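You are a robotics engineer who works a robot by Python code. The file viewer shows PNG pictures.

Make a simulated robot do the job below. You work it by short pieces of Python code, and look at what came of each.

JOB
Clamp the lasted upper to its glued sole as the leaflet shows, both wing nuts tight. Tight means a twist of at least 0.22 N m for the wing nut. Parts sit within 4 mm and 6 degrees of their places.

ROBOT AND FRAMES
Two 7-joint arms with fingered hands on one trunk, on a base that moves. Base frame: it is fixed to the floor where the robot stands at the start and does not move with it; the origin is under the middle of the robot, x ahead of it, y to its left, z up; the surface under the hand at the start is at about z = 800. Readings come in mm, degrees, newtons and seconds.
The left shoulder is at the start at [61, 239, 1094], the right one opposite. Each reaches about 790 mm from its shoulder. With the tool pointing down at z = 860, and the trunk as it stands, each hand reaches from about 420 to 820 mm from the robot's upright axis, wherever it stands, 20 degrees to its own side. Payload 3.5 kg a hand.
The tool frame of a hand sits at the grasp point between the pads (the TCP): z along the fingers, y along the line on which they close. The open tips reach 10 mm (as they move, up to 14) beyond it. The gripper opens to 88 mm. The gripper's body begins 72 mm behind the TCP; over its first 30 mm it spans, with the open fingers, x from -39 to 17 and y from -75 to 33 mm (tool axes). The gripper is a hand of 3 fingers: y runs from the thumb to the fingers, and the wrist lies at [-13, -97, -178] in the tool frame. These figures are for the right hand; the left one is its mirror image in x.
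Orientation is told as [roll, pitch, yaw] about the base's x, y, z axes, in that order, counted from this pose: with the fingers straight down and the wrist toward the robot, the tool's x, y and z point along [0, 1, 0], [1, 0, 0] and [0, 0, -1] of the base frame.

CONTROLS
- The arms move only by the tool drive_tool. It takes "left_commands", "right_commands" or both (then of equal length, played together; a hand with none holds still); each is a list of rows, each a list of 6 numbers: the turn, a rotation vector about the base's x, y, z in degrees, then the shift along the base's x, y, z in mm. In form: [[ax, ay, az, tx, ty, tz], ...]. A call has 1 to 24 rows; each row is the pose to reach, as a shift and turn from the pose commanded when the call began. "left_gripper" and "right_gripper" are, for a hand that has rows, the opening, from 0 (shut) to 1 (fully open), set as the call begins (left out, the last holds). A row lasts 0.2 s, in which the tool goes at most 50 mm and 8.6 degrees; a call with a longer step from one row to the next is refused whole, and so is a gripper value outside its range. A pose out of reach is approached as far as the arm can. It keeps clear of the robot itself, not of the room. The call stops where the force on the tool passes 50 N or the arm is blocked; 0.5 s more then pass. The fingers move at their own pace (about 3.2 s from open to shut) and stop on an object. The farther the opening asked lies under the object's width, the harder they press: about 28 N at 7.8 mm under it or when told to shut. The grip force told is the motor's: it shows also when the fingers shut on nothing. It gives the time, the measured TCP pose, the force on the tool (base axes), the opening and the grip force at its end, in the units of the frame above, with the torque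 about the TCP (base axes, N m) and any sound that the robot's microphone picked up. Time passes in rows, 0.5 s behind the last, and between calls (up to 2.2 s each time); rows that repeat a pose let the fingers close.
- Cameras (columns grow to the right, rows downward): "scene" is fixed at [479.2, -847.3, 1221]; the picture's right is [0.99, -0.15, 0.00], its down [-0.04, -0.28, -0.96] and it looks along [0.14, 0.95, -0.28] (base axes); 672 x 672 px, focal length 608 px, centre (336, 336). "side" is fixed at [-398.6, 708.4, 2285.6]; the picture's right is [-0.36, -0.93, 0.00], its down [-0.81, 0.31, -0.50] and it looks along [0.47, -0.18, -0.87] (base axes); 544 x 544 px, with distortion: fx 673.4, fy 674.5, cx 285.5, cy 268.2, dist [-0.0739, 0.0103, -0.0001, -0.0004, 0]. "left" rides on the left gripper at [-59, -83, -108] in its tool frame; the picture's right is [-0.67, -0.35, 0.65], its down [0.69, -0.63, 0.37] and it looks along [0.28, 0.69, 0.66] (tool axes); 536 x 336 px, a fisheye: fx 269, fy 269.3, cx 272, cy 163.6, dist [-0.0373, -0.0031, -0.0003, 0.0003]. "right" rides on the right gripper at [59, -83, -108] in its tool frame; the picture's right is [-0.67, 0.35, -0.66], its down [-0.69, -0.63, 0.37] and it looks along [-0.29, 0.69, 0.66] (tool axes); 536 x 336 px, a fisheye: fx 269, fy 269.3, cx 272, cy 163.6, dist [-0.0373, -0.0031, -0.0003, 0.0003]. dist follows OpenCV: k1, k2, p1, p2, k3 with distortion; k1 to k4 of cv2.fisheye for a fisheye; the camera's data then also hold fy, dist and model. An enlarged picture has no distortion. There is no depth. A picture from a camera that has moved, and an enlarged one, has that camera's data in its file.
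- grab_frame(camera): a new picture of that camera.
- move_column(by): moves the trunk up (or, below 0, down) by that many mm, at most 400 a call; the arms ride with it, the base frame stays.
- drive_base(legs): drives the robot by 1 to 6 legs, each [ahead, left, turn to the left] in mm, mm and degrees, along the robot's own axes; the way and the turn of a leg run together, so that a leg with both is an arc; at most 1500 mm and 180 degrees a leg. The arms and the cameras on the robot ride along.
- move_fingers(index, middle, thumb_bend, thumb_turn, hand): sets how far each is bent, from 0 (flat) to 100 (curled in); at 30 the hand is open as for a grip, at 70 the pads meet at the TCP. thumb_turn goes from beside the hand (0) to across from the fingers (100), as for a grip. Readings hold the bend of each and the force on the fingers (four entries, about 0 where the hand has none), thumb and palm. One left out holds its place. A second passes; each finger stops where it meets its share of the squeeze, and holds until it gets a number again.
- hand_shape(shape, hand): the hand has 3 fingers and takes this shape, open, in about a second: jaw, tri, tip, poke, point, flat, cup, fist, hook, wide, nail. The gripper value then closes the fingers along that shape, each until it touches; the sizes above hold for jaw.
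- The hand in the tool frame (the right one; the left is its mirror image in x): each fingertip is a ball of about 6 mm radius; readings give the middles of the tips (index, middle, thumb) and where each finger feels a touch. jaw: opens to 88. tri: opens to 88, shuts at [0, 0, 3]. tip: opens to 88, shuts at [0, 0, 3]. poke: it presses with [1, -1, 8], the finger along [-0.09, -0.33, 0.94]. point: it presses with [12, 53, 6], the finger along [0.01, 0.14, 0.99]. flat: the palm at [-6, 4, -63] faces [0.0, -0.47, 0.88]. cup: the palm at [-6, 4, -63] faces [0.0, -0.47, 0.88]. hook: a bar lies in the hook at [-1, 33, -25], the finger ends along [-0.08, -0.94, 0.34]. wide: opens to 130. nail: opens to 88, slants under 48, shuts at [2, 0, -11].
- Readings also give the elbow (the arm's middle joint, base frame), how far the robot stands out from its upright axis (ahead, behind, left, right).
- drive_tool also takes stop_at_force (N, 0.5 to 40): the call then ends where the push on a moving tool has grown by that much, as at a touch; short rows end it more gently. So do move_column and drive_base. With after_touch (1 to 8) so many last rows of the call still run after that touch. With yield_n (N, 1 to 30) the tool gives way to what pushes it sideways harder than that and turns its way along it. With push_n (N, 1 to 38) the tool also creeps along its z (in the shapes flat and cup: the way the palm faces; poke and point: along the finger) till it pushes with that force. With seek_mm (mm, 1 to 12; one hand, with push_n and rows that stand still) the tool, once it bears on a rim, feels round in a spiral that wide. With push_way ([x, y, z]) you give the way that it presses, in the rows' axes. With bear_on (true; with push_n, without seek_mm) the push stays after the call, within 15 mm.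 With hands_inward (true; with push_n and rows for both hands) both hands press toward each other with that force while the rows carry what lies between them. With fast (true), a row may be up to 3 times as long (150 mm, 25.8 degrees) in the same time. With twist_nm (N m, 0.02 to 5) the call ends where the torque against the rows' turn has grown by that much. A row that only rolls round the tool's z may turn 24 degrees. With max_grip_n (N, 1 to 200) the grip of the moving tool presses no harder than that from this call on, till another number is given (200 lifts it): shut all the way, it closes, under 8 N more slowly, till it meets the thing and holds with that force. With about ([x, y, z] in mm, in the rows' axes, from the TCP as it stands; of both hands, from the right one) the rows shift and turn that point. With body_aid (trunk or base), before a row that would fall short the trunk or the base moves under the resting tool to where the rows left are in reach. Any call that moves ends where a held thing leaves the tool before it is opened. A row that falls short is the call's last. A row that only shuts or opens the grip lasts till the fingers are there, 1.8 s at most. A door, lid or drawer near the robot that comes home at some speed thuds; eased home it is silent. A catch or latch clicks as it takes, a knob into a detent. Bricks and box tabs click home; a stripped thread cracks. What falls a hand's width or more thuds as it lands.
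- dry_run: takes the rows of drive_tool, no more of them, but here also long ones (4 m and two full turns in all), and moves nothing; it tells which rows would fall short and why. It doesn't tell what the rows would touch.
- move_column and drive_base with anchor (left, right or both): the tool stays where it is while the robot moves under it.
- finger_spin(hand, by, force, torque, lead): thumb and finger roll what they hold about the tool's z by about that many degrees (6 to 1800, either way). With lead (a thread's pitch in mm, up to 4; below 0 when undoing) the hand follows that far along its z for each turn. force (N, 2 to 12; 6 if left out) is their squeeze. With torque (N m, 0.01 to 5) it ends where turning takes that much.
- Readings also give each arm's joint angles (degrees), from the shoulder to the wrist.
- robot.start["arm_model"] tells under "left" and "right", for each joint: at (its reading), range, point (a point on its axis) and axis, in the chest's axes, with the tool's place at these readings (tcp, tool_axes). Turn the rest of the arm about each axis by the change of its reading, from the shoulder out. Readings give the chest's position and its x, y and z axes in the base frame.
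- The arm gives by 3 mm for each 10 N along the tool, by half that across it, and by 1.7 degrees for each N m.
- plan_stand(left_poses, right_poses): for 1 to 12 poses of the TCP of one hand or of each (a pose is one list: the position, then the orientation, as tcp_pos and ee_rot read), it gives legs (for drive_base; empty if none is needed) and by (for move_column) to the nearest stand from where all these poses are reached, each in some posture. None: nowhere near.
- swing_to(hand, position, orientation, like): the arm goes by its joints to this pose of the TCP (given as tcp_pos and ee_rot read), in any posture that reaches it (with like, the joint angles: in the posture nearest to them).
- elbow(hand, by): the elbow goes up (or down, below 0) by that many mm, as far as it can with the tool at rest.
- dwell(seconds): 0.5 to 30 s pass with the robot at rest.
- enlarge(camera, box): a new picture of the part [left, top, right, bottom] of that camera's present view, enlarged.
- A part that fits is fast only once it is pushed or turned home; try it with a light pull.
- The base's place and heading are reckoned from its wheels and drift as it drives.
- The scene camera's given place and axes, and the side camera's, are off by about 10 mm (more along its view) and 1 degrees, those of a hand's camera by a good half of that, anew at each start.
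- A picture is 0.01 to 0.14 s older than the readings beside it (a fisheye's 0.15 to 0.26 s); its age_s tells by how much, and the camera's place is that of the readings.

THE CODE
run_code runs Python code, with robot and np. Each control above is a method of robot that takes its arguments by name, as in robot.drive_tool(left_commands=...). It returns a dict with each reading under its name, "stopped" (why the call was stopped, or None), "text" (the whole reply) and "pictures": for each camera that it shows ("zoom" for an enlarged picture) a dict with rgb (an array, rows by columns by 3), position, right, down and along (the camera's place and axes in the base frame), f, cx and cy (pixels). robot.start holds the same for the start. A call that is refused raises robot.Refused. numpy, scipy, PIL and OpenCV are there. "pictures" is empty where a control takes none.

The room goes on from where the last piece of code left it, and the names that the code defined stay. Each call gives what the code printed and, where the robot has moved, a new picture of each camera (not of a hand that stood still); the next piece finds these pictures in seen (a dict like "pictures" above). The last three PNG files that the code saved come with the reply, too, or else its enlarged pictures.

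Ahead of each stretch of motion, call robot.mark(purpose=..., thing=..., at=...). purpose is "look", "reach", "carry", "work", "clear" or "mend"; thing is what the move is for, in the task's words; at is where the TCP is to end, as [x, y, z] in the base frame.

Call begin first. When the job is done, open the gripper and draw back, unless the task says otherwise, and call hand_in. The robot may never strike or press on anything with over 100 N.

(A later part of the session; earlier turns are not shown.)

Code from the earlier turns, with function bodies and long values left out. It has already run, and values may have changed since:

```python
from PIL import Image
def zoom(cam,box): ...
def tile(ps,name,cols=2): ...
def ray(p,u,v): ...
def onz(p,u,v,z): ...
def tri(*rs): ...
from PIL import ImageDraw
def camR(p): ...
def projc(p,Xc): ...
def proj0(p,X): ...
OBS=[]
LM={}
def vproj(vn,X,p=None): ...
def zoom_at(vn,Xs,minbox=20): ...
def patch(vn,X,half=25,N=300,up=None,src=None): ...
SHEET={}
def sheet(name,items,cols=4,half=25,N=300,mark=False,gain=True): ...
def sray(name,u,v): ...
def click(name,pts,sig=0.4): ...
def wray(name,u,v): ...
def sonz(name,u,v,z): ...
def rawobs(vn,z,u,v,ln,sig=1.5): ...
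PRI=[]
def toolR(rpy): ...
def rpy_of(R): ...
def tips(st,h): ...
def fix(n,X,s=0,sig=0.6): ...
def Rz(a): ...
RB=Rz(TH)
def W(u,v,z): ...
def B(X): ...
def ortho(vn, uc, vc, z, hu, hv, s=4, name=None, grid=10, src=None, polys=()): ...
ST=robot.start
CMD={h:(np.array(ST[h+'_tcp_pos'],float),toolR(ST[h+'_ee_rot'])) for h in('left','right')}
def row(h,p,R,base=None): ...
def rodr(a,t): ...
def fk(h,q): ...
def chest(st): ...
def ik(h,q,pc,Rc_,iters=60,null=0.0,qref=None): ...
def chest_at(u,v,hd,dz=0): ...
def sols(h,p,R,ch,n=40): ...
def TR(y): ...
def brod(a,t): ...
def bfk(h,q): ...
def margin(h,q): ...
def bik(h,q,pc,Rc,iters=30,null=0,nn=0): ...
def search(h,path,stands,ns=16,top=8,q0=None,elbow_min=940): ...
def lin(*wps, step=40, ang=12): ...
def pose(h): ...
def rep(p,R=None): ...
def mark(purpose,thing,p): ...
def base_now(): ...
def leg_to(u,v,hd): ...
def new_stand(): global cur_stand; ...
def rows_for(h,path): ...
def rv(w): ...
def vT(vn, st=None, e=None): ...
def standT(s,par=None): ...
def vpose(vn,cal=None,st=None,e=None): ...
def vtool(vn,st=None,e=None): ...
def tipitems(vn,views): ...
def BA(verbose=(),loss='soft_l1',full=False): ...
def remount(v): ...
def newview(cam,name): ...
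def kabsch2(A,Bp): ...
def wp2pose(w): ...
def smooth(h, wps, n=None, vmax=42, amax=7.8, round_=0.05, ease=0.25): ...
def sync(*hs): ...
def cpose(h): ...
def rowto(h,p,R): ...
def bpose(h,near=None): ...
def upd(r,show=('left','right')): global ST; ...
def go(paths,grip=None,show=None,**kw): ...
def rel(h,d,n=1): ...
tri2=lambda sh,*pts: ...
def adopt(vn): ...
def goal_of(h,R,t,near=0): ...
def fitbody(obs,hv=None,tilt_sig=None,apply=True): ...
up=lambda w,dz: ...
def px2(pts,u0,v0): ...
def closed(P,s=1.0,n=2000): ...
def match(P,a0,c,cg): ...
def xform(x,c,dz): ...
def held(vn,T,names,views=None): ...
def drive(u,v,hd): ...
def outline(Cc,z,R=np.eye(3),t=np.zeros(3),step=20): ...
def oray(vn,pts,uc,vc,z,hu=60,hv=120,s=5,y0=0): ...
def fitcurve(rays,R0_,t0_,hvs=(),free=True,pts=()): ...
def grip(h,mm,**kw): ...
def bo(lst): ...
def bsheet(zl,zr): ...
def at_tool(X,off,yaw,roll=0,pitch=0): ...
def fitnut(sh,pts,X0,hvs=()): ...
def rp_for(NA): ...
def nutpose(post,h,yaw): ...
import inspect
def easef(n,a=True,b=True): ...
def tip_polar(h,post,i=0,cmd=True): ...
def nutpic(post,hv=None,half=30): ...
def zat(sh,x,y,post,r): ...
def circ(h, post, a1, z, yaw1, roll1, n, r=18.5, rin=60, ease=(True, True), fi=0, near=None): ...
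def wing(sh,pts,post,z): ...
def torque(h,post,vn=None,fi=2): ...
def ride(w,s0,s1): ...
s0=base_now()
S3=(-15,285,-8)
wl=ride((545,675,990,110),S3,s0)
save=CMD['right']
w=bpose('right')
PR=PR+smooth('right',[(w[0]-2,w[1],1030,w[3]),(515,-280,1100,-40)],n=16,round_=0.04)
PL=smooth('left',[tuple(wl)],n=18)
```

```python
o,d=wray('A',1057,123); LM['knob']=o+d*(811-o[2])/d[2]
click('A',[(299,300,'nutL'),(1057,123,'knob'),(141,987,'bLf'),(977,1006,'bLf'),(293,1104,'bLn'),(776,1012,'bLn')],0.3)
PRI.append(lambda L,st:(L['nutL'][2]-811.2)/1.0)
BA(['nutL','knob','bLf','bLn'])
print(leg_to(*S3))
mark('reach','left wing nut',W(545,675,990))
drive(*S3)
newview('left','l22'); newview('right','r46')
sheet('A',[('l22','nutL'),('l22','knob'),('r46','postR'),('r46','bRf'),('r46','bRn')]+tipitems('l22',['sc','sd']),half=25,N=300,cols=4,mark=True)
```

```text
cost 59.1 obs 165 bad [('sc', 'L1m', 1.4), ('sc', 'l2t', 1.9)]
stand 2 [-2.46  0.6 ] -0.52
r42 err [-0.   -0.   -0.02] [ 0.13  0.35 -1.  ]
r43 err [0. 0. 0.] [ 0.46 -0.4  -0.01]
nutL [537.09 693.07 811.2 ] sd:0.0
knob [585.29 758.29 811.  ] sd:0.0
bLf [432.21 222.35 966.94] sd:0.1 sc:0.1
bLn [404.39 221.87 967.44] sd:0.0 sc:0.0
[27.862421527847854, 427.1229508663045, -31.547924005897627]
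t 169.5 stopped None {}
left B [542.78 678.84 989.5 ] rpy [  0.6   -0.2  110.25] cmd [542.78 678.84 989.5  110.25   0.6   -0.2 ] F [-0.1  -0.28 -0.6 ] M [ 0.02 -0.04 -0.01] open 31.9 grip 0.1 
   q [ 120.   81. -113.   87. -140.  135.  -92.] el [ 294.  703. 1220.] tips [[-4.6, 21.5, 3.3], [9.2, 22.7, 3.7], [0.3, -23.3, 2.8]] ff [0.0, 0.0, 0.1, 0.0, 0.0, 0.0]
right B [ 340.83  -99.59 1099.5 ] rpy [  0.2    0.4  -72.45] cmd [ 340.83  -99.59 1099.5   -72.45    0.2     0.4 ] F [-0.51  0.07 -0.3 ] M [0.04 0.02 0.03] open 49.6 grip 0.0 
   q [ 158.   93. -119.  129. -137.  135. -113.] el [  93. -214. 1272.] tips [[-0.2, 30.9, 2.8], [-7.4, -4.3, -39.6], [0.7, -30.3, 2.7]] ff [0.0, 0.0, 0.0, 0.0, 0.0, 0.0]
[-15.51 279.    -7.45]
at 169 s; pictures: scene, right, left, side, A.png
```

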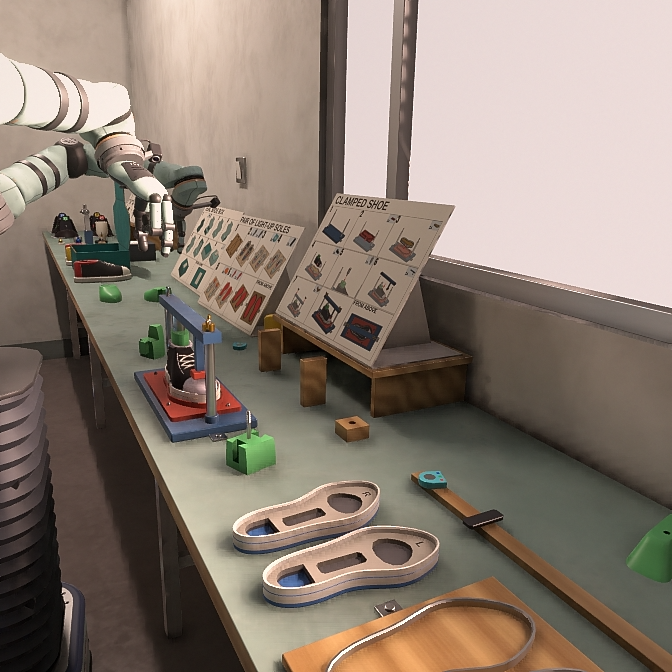

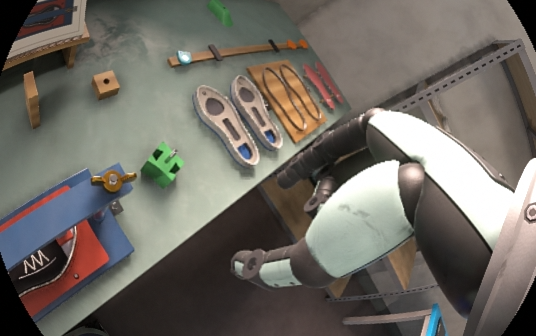

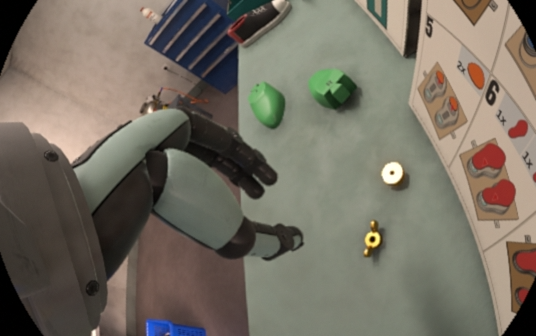

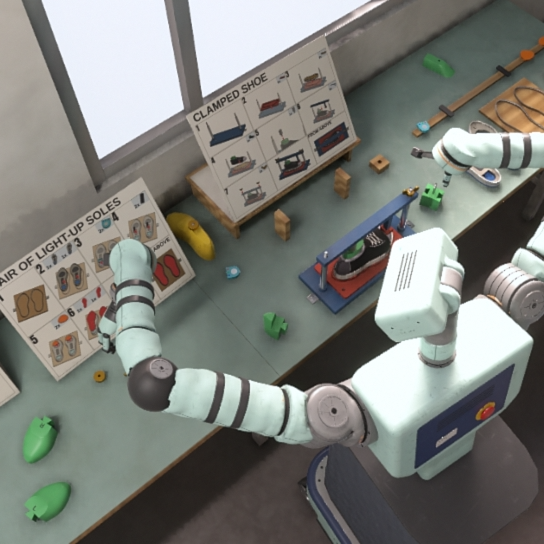

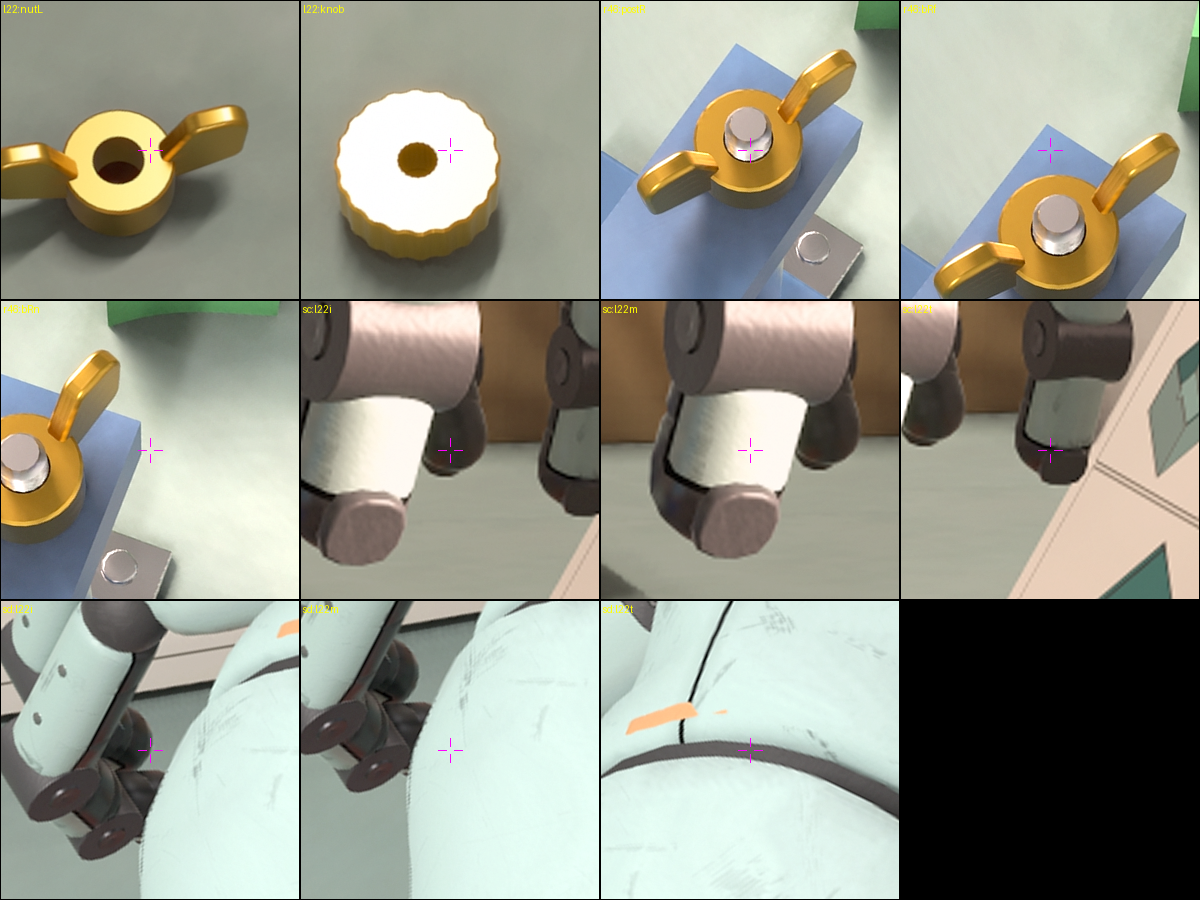

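```python
click('A',[(118.5,160),(417.5,159.5),(748,126),(1047,124),(141,421)],0.3)
click('A',[(455,438,'l22i'),(1051,441,'l22t')],0.8)
BA(['nutL','knob','postR','l22i','l22t'])
p,R=vtool('l22'); print(B(p),rpy_of(RB.T@R),bpose('left'),base_now())
ortho('l22',*B(LM['nutL'])[:2],820.5,30,30,s=10,name='B.png')
print(B(LM['nutL']))
```

```text
cost 62.1 obs 172 bad [('sc', 'L1m', 1.4), ('sc', 'l2t', 1.9), ('sd', 'bRn', 0.9)]
stand 3 [-2.07  8.71] -0.87
l22 err [ 0.02 -0.01 -0.  ] [0.01 0.8  0.73]
r46 err [ 0.    0.   -0.02] [ 0.01 -0.75  0.07]
nutL [536.87 692.78 811.37] sd:0.0 l22:0.0
knob [583.49 758.06 814.35] sd:0.0 l22:0.0
postR [417.89 -70.02 985.26] sc:0.1 sd:0.1 l0:0.0 r0:0.1 r2:0.0 r39:0.1 r42:0.3 r43:0.1 r46:0.4
l22i [541.49 705.22 986.96] sc:0.4
l22t [552.13 661.42 987.35] sc:0.3
[544.52 683.44 990.23] [  0.58  -0.21 109.89] [544.49 682.63 989.5  109.89   0.6   -0.2 ] (np.float64(-16.247673012810324), np.float64(286.2484050970476), np.float64(-7.805282239919238))
[536.87 692.78 811.37]
at 169 s; pictures: B.png
```

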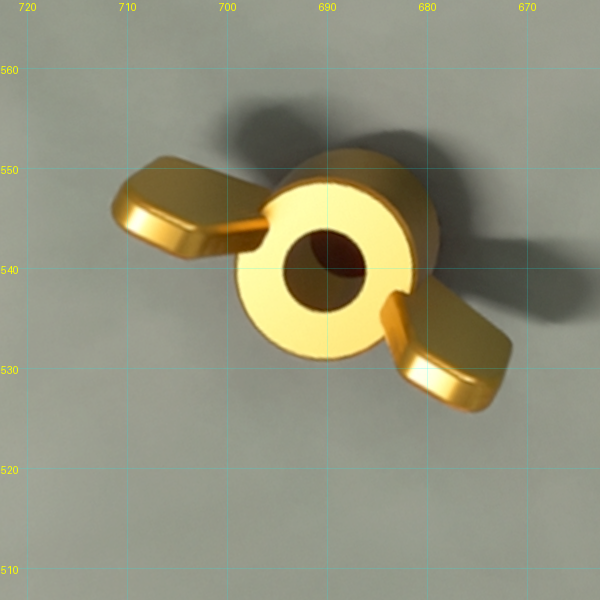

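```python
adopt('l22')
G=at_tool(LM['nutL']+[0,0,-3.7],(1.0,0.3,3.3),149); print(G)
P=smooth('left',[up(G,24)])
d=robot.dry_run(left_commands=rows_for('left',P)); print(d['text'][:200])
if d['text'].startswith('every row'):
    mark('reach','left wing nut',wp2pose(G)[0])
    r=go({'left':P})
    newview('left','l23')
    sheet('A',[('l23','nutL'),('l23','knob')]+tipitems('l23',['sc','sd']),half=25,N=300,cols=4,mark=True)
```

```text
left true [544.52 683.44 990.23] [  0.58  -0.21 109.89] minus cmd [0.03 0.8  0.73]
[537.64 693.48 810.97 149.     0.     0.  ]
every row is in reach
left fingertips at the last pose, as now bent (base frame): [[254.0, 839.0, 832.0], [251.0, 825.0, 832.0], [297.0, 825.0, 832.0]]
t 171.5 stopped None {}
left B [537.11 692.77 834.8 ] rpy [  0.1   -0.3  148.99] cmd [537.64 693.48 834.97 149.     0.     0.  ] F [ 0.69 -0.45 -0.1 ] M [ 0.01 -0.    0.01] open 31.9 grip 0.1 
   q [  90.   70. -100.   66. -125.  129.  -58.] el [ 341.  687. 1125.] tips [[-4.6, 21.5, 3.3], [9.2, 22.7, 3.7], [0.3, -23.3, 2.8]] ff [0.1, 0.0, 0.1, 0.1, 0.1, 0.1]
at 171 s; pictures: scene, left, side, A.png
```

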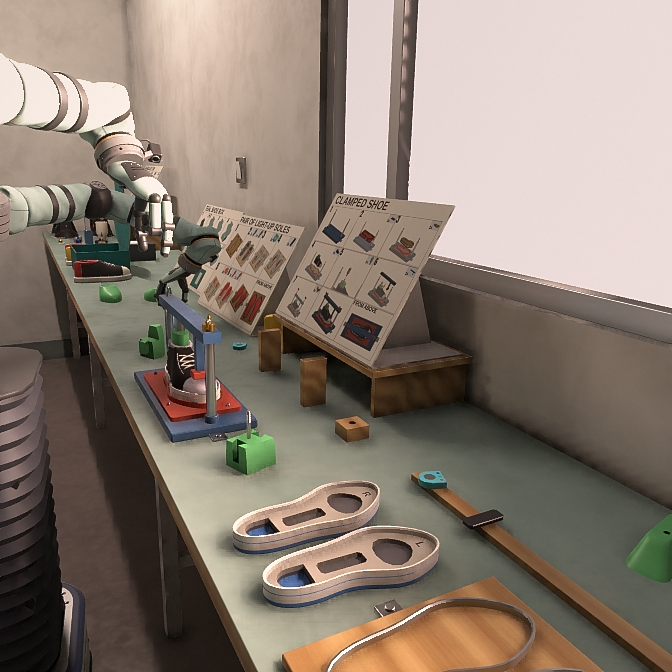

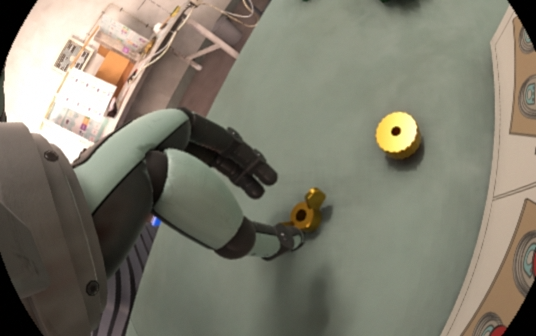

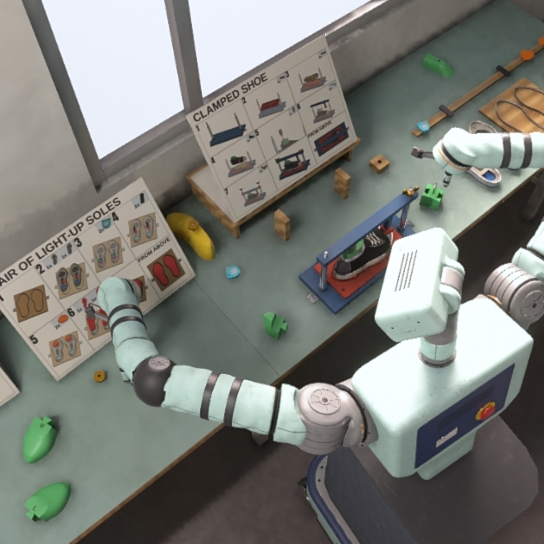

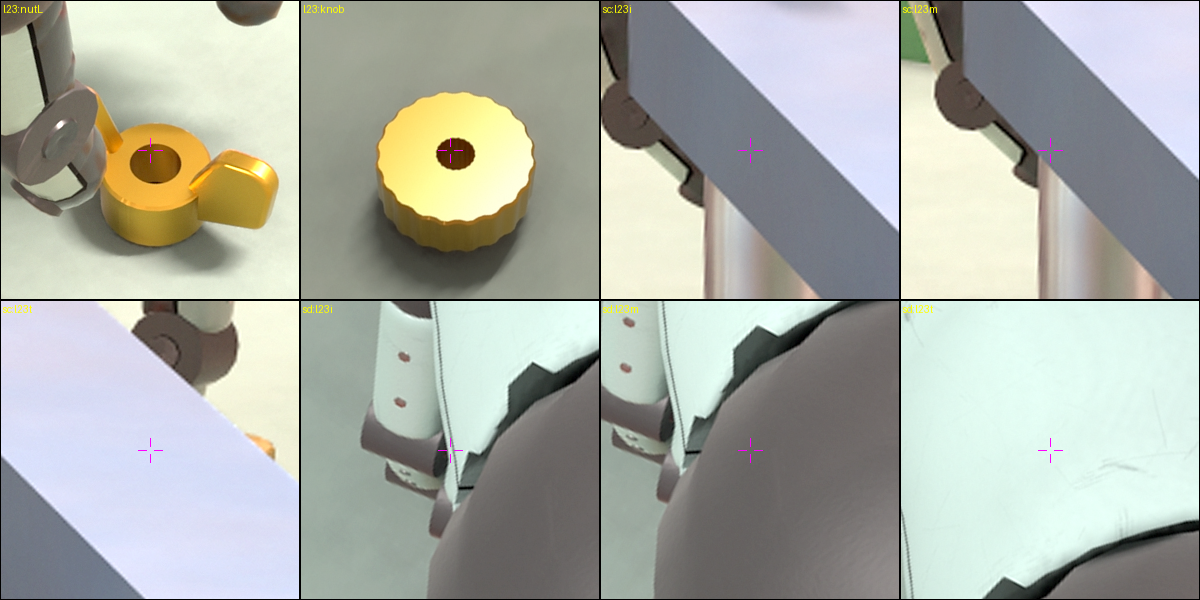

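```python
click('A',[(155.5,163.5),(455.5,154)],0.2)
BA(['nutL','knob'])
p,R=vtool('l23'); print(B(p),rpy_of(RB.T@R),bpose('left'),'nut in tool',R.T@(LM['nutL']-p))
sheet('A',[('l23','nutL'),('l23','l23i'),('l23','l23m'),('l23','l23t')],half=15,N=500,cols=2,mark=True)
```

```text
cost 64.3 obs 174 bad [('sc', 'L1m', 1.4), ('sc', 'l2t', 1.9), ('sd', 'bRn', 0.9)]
stand 3 [-2.02  8.08] -0.84
r46 err [ 0.01  0.   -0.02] [-0.04 -0.5  -0.01]
l23 err [-0.01  0.01 -0.02] [-0.32 -0.5   1.67]
nutL [537.02 692.93 810.81] sd:0.1 l22:0.3 l23:0.1
knob [583.33 758.11 814.59] sd:0.1 l22:0.2 l23:0.1
[536.39 692.   836.47] [  0.11  -0.3  149.01] [537.23 693.21 834.97 149.04   0.     0.  ] nut in tool [-1.18 -0.2  25.66]
at 171 s; pictures: A.png
```

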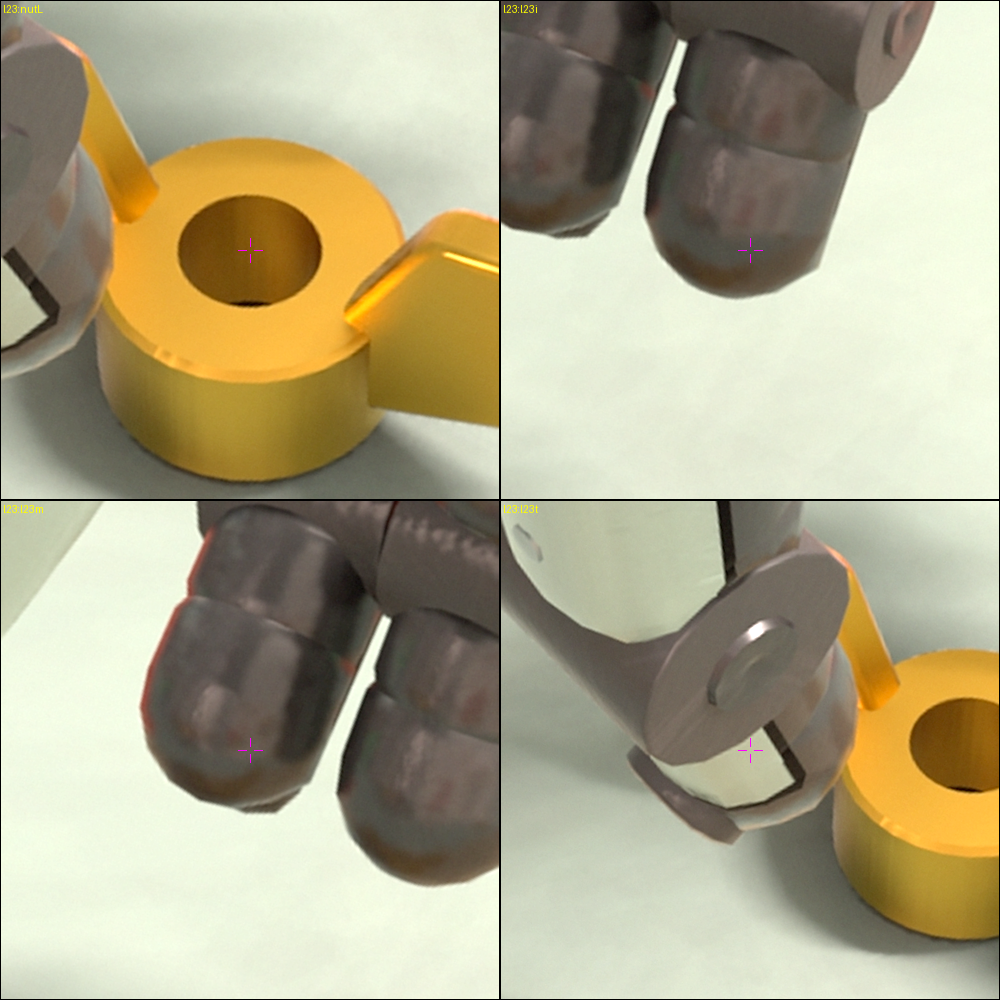

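```python
adopt('l23')
G=at_tool(LM['nutL']+[0,0,-3.7],(1.0,0.5,3.0),149); print(G)
P=smooth('left',[up(G,9),G],n=5)
r=go({'left':P},stop_at_force=5)
newview('left','l24'); print(ST.get('left_touch') if 'left_touch' in r else None)
sheet('A',[('l24','nutL'),('l24','knob')],half=30,N=600,cols=2,mark=True)
```

```text
left true [536.39 692.   836.47] [  0.11  -0.3  149.01] minus cmd [-0.85 -1.21  1.5 ]
[537.96 693.53 810.11 149.     0.     0.  ]
t 173.0 stopped None {'left_touch': [None, [9.3, 20.8, 10.0], None]}
left B [539.54 694.12 810.3 ] rpy [ -0.4    0.2  149.03] cmd [537.96 693.53 810.11 149.     0.     0.  ] F [0.2  0.88 2.1 ] M [ 0.02  0.06 -0.03] open 32.0 grip 0.0 
   q [  87.   68.  -98.   64. -124.  125.  -56.] el [ 347.  685. 1106.] tips [[-4.6, 21.5, 3.3], [9.2, 22.7, 3.7], [0.3, -23.3, 2.8]] ff [0.0, 2.0, 0.1, 0.0, 0.1, 0.1]
[None, [9.3, 20.8, 10.0], None]
at 173 s; pictures: scene, left, side, A.png
```

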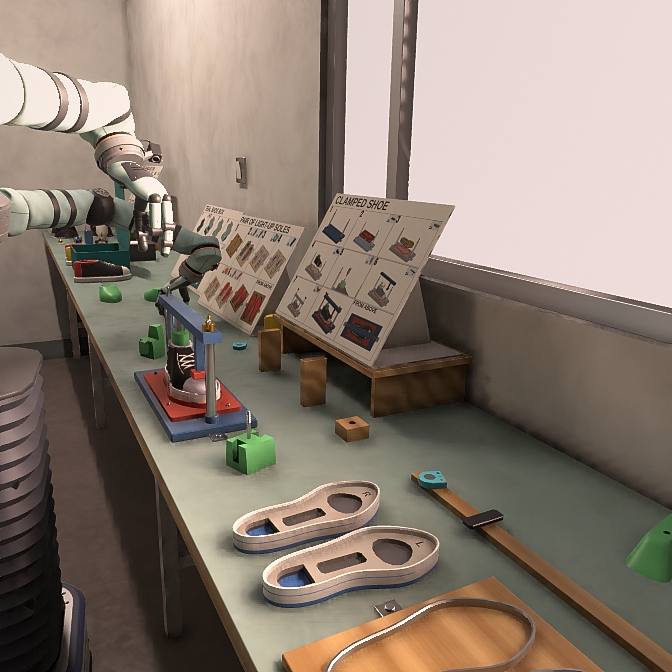

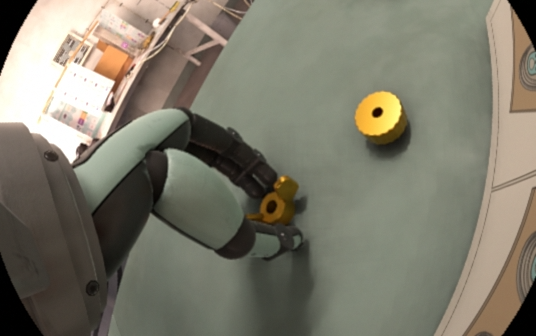

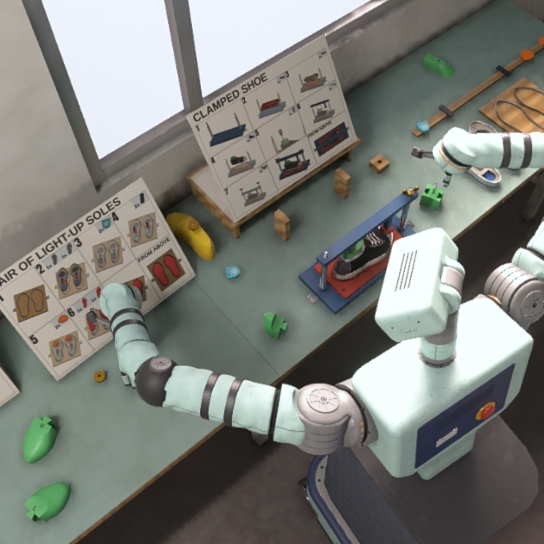

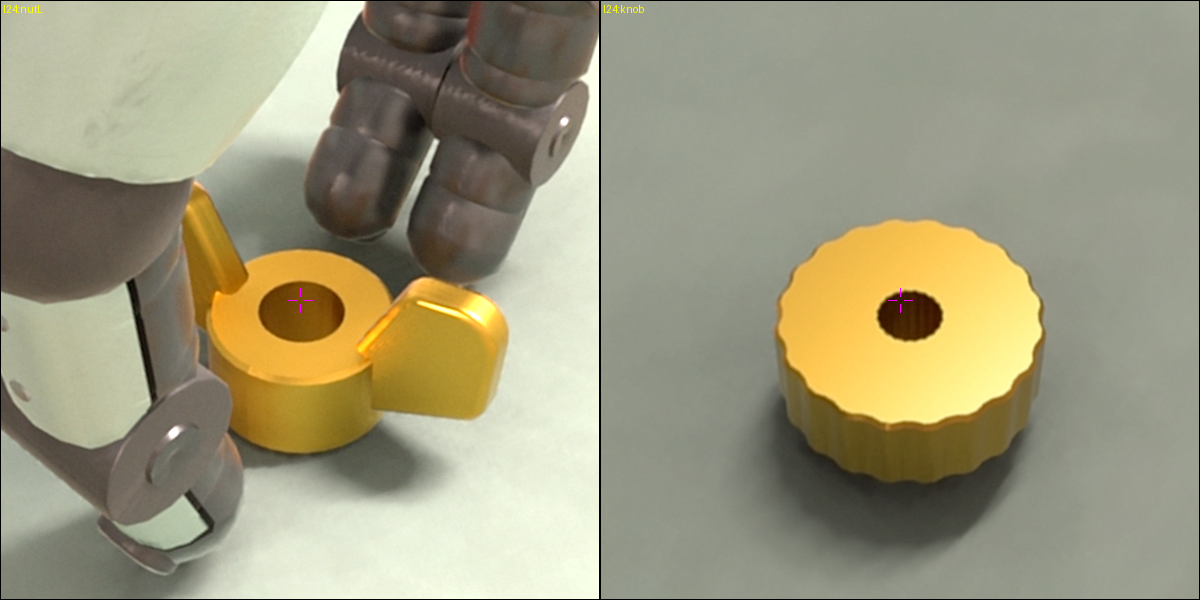

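```python
click('A',[(301.5,311.5),(910,315.5)],0.2)
BA(['nutL'])
p,R=vtool('l24'); print(B(p),rpy_of(RB.T@R),bpose('left'),'nut in tool',R.T@(LM['nutL']-p))
P=rel('left',(0,0,0.6),1)*5
r=go({'left':P},grip={'left':0},max_grip_n=8)
newview('left','l25'); print(ST.get('left_touch') if 'left_touch' in r else None)
sheet('A',[('l25','nutL'),('l25','knob')],half=30,N=600,cols=2,mark=True)
```

```text
cost 66.1 obs 176 bad [('sc', 'L1m', 1.4), ('sc', 'l2t', 1.9), ('sd', 'bRn', 0.9)]
stand 3 [-2.13  7.9 ] -0.83
l23 err [-0.03  0.02 -0.05] [ 0.11 -0.46  1.54]
l24 err [ 0.03 -0.02  0.04] [-0.83 -0.08  0.54]
nutL [537.1  692.92 810.7 ] sd:0.1 l22:0.2 l23:0.2 l24:0.1
[538.5  693.97 810.84] [ -0.43   0.2  149.08] [537.76 693.45 810.11 149.     0.     0.  ] nut in tool [1.62 0.67 0.13]
t 175.4 stopped None {'left_mean force': [0.09, -0.09, 1.89], 'left_touch': [[-4.1, 7.8, 4.4], [6.4, 8.2, 5.1], [1.3, -10.0, 3.5]], 'right_mean force': [-0.04, 0.2, 0.34]}
left B [539.74 693.99 810.7 ] rpy [ -0.4    0.2  148.93] cmd [537.76 693.45 810.71 149.     0.     0.  ] F [0.45 0.69 1.8 ] M [ 0.01 -0.03  0.  ] open 9.2 grip 5.6 
   q [  87.   68.  -98.   64. -124.  125.  -56.] el [ 347.  682. 1108.] tips [[-5.3, 12.3, 3.9], [8.7, 11.0, 3.3], [-0.7, -13.6, 3.2]] ff [2.7, 3.7, 0.1, 0.0, 6.6, 0.0]
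[[-4.1, 7.8, 4.4], [6.4, 8.2, 5.1], [1.3, -10.0, 3.5]]
at 175 s; pictures: scene, left, side, A.png
```

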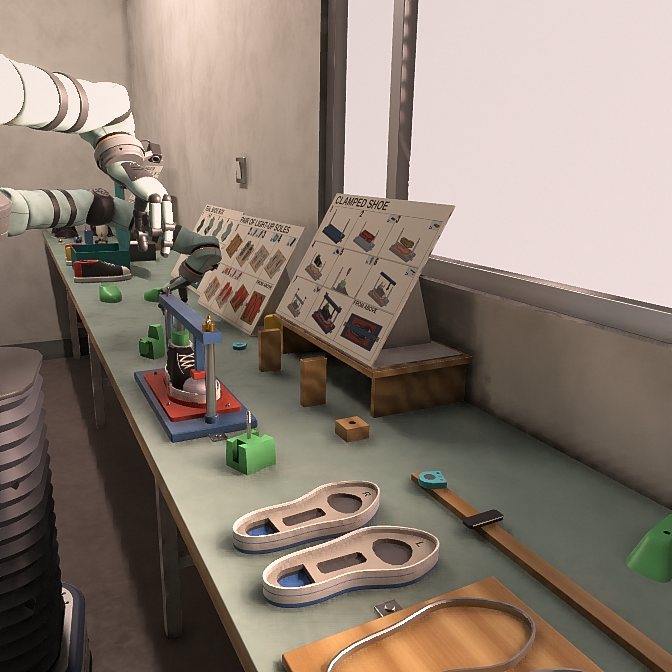

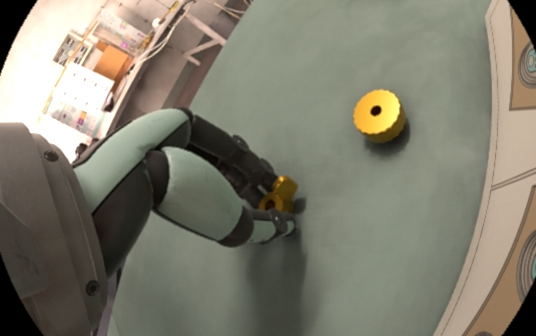

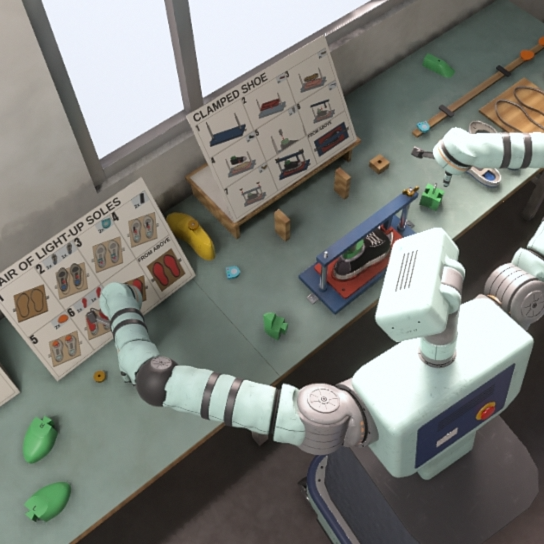

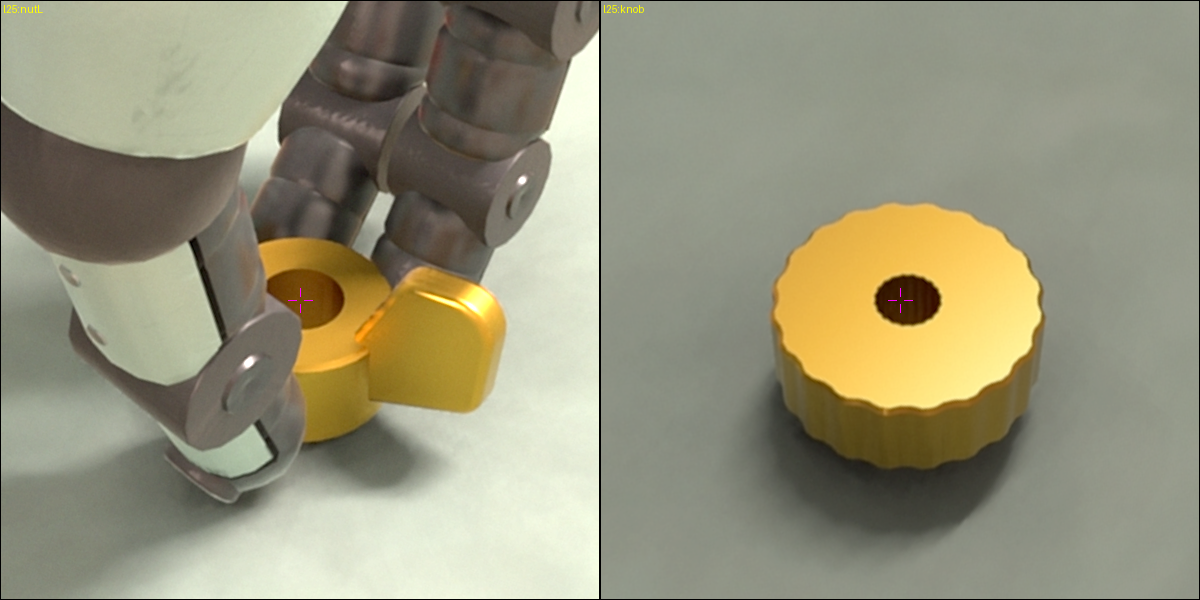

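```python
click('A',[(908,299.5)],0.2); BA()
p,R=vtool('l25'); NTL=R.T@(LM['nutL']-p); print(NTL)
w=bpose('left'); T=at_tool(LM['postL']+[0,0,24],NTL,150)
P=smooth('left',[up(w,50),(470,420,1025,150),up(T,22),T],n=20,round_=0.04)
for p,R in P[-8:]: print(B(p))
d=robot.dry_run(left_commands=rows_for('left',P)); print(d['text'][:200])
a=np.array([[0]*6]+rows_for('left',P)); print(np.linalg.norm(np.diff(a,axis=0)[:,3:],axis=1).round())
if d['text'].startswith('every row'):
    mark('carry','left wing nut',P[-1][0])
    r=go({'left':P})
    newview('left','l26'); p,R=vtool('l26'); X=p+R@NTL+[0,0,-10]
    sheet('A',[('sc','x',X),('sd','x',X),('l26','x',X),('l26','postL')],half=35,N=600,cols=2)
    print(ST['left_touch'])
```

```text
cost 66.3 obs 177 bad [('sc', 'L1m', 1.4), ('sc', 'l2t', 1.9), ('sd', 'bRn', 0.9)]
stand 3 [-2.14  7.71] -0.83
l24 err [ 0.03 -0.02  0.04] [-0.7   0.06  0.54]
l25 err [-0.  0.  0.] [-0.36 -0.46 -0.03]
[ 1.52  1.61 -0.04]
[ 461.51  383.5  1025.72]
[ 453.74  350.2  1027.02]
[ 445.96  316.8  1027.99]
[ 438.18  283.4  1028.95]
[ 430.48  250.33 1029.57]
[ 423.84  221.85 1025.35]
[ 421.21  210.54 1015.68]
[ 420.25  206.46 1009.19]
every row is in reach
left fingertips at the last pose, as now bent (base frame): [[321.0, 341.0, 1004.0], [319.0, 327.0, 1004.0], [344.0, 332.0, 1005.0]]
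[12. 22. 30. 33. 34. 34. 34. 34. 34. 34. 34. 33. 34. 34. 34. 34. 34. 30. 15.  8.]
t 180.4 stopped None {'left_touch': [[-3.4, 7.6, 2.5], [6.8, 8.3, 2.9], [0.3, -8.9, 2.9]]}
left B [ 422.26  209.56 1006.7 ] rpy [ -0.1    0.3  149.74] cmd [ 420.25  206.46 1009.19  150.      0.      0.  ] F [-0.04 -0.73 -0.4 ] M [ 0.01 -0.01 -0.02] open 11.0 grip 5.5 
   q [121.  22. -89.  65. -99. 145. -12.] el [ 383.  415. 1200.] tips [[-4.5, 11.6, 3.0], [8.9, 10.4, 3.3], [-0.7, -13.6, 3.2]] ff [2.9, 3.4, 0.0, 0.1, 5.5, 0.0]
[[-3.4, 7.6, 2.5], [6.8, 8.3, 2.9], [0.3, -8.9, 2.9]]
at 180 s; pictures: scene, left, side, A.png
```

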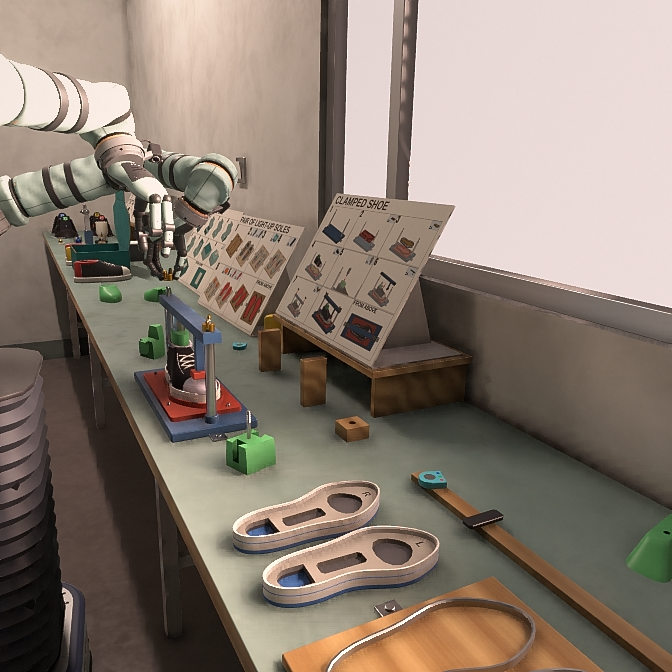

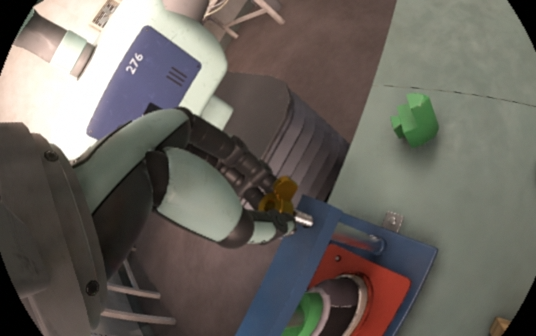

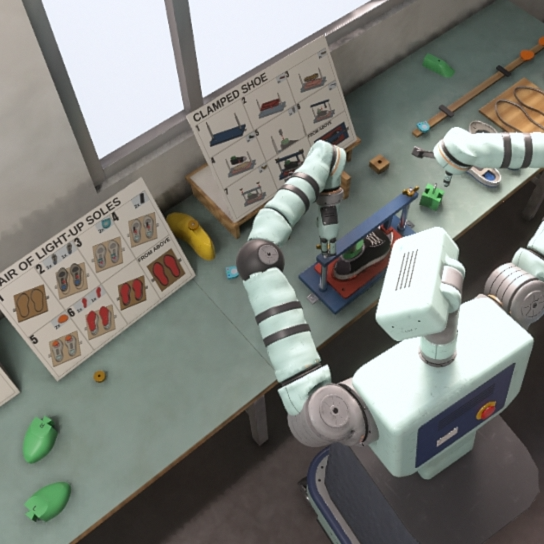

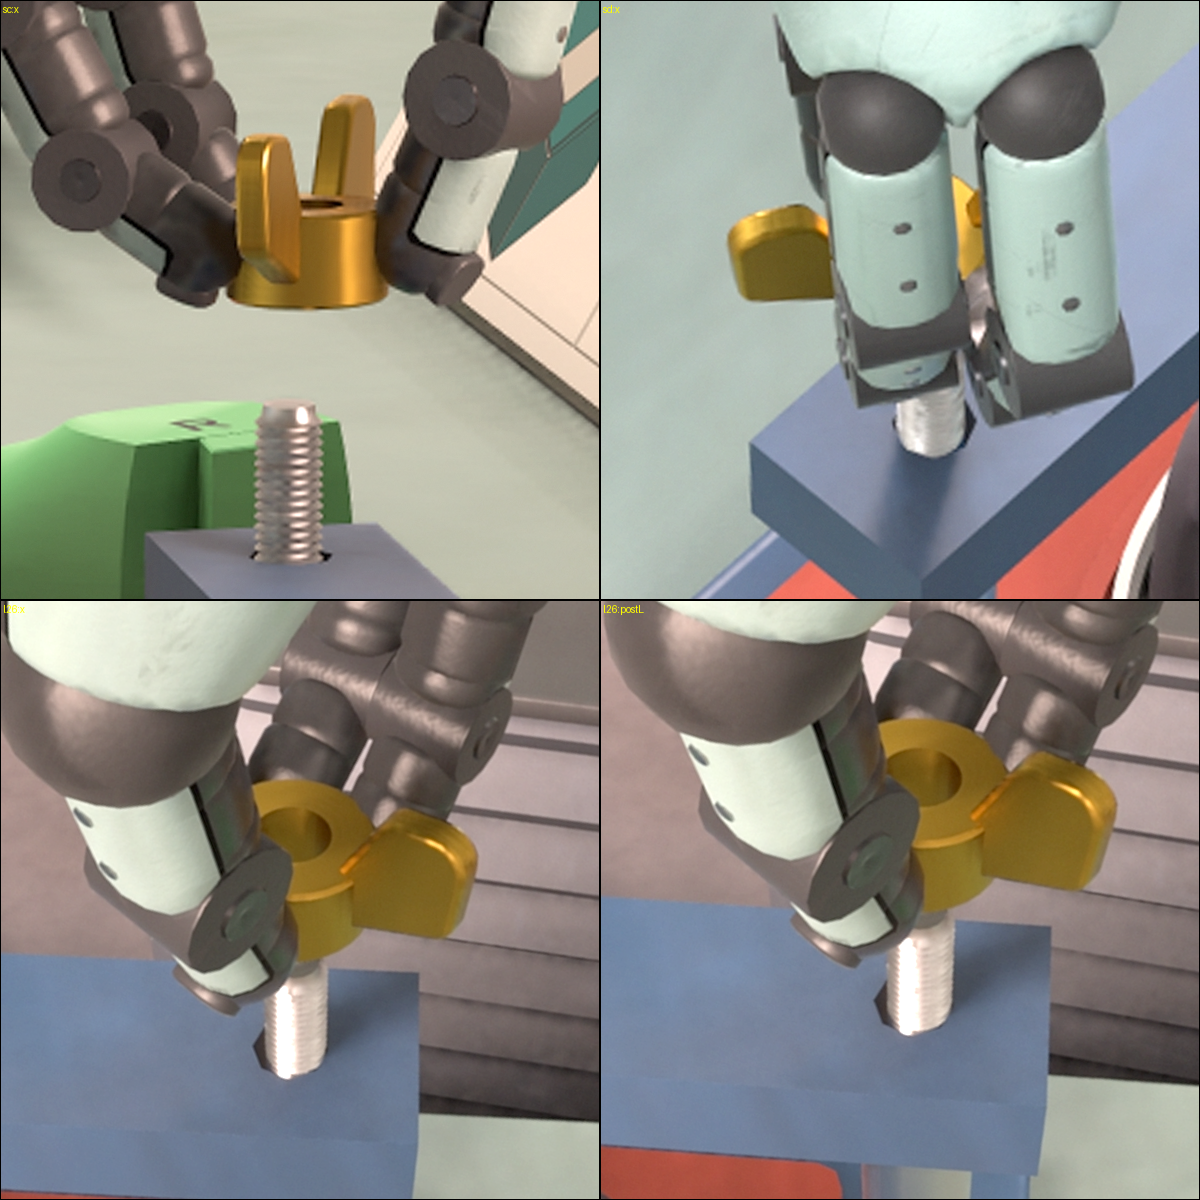

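```python
click('A',[(419,973,'bLn'),(308,204,'n26'),(293,834,'n26')],0.15); click('A',[(417,1147,'bLf')],0.4)
click('A',[(345,97,'w26'),(772,214,'w26'),(432,821,'w26')],0.5)
BA(['n26','w26','bLn','bLf','postL'])
p,R=vtool('l26'); print(B(p),rpy_of(RB.T@R),bpose('left'),'nut in tool',R.T@(LM['n26']-p),'nut-stud',B(LM['n26']-LM['postL']))
def ring(sh,circles):
    S=SHEET[sh]; im=Image.open(sh+'.png').convert('RGB'); dr=ImageDraw.Draw(im)
    for k,pp in enumerate(S['ps']):
        Rv,t=vpose(pp['view'])
        for c,rad in circles:
            a=np.linspace(0,2*np.pi,25)[:-1]; X=c+rad*np.c_[np.cos(a),np.sin(a),0*a]
            for x,y in projc(pp,(X-t)@Rv):
                x+=(k%S['cols'])*S['N']; y+=(k//S['cols'])*S['N']; dr.ellipse([x-1,y-1,x+1,y+1],fill=(255,0,255))
    im.save(sh+'.png')
X=LM['n26']+[0,0,-14]
sheet('A',[('sc','x',X),('sd','x',X),('l26','x',X)],half=26,N=600,cols=2)
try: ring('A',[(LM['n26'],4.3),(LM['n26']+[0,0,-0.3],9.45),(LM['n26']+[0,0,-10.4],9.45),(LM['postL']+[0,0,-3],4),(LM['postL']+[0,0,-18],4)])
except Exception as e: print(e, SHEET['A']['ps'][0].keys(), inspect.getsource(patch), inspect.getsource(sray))
```

```text
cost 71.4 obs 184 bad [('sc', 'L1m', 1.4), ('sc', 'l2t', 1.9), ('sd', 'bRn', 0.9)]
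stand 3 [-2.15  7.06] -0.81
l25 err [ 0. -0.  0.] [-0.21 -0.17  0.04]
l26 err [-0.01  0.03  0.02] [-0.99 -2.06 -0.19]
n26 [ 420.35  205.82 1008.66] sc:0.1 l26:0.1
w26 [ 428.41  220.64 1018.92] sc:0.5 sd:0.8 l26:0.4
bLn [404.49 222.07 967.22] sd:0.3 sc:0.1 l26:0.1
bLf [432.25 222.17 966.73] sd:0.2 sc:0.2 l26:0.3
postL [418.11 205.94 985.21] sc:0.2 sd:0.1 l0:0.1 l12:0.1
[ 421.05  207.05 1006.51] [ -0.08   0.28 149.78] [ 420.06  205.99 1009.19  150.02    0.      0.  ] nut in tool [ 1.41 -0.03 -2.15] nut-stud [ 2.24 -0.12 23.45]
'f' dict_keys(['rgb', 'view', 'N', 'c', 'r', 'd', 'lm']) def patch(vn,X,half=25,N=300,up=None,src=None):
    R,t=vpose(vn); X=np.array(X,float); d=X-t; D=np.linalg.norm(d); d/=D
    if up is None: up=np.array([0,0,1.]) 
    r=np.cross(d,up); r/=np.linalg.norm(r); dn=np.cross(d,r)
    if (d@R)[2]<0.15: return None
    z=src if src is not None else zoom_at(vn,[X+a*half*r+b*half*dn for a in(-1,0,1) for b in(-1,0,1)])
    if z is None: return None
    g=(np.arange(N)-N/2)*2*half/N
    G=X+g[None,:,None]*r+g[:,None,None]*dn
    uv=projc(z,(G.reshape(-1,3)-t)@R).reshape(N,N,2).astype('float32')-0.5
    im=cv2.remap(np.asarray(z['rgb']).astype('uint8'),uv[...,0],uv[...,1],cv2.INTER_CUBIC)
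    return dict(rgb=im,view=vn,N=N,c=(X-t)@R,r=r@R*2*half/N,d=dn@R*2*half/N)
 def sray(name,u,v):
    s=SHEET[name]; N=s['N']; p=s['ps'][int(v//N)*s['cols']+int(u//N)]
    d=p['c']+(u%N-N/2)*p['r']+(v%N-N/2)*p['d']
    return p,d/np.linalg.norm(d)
at 180 s; pictures: A.png
```

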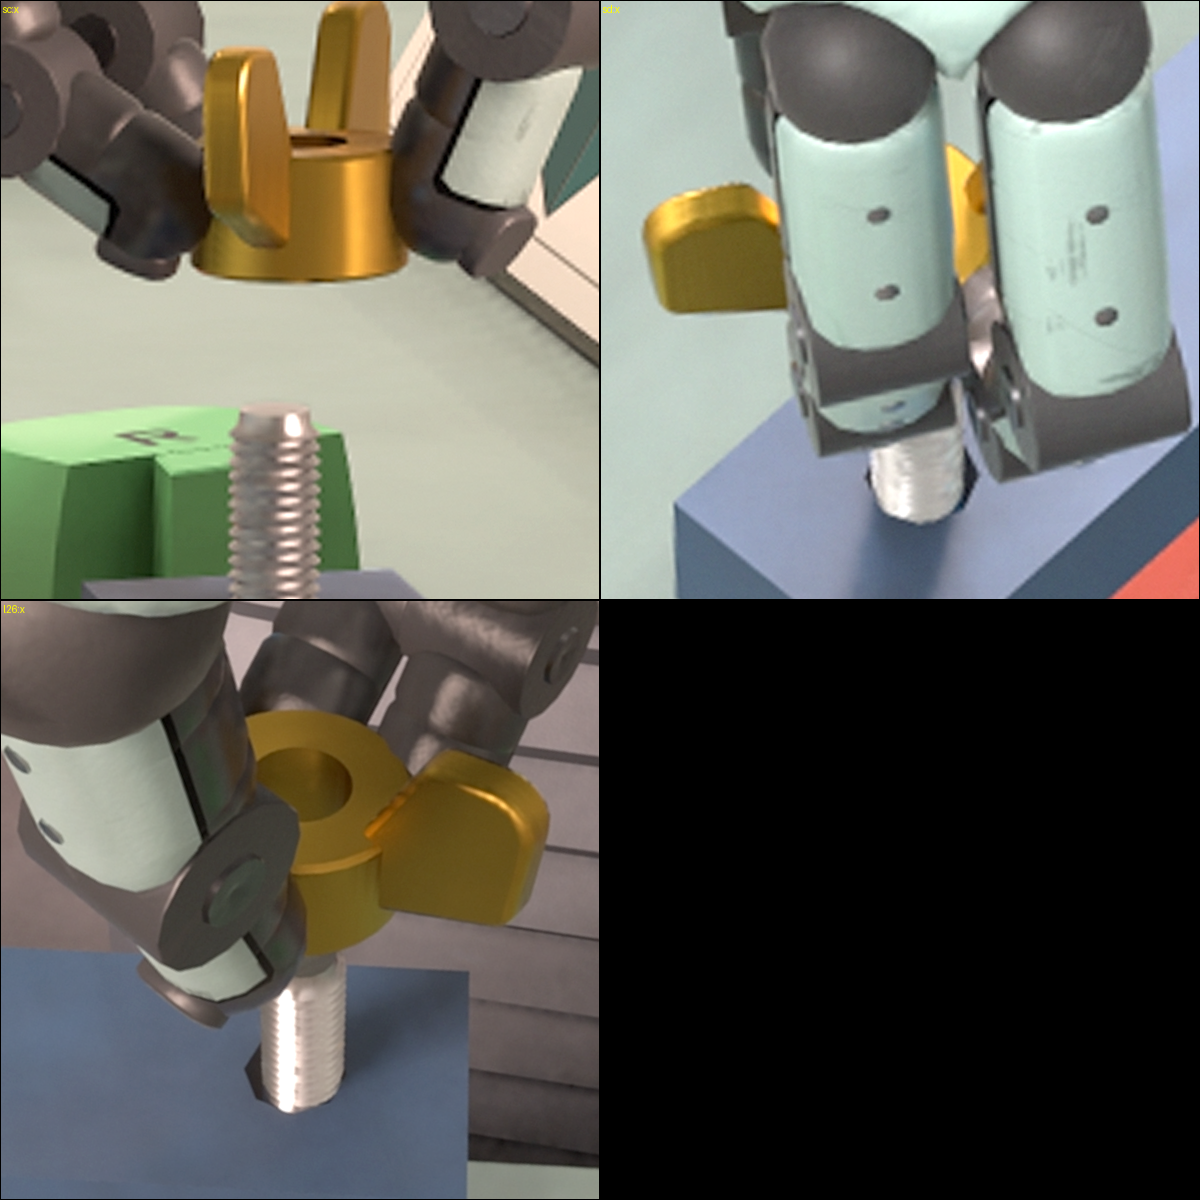

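```python
def ring(sh,circles):
    S=SHEET[sh]; im=Image.open(sh+'.png').convert('RGB'); dr=ImageDraw.Draw(im); N=S['N']
    for k,pp in enumerate(S['ps']):
        Rv,t=vpose(pp['view']); Mi=np.linalg.inv(np.c_[pp['r'],pp['d'],pp['c']])
        for c,rad in circles:
            a=np.linspace(0,2*np.pi,25)[:-1]; X=c+rad*np.c_[np.cos(a),np.sin(a),0*a]; q=((X-t)@Rv)@Mi.T
            for x,y in q[:,:2]/q[:,2:]+N/2:
                if 0<x<N and 0<y<N:
                    x+=(k%S['cols'])*N; y+=(k//S['cols'])*N; dr.ellipse([x-1.5,y-1.5,x+1.5,y+1.5],fill=(255,0,255))
    im.save('B.png')
ring('A',[(LM['n26'],4.3),(LM['n26']+[0,0,-0.3],9.45),(LM['n26']+[0,0,-10.4],9.45),(LM['postL']+[0,0,-3],4),(LM['postL']+[0,0,-18],4)])
```

```text
at 180 s; pictures: B.png
```

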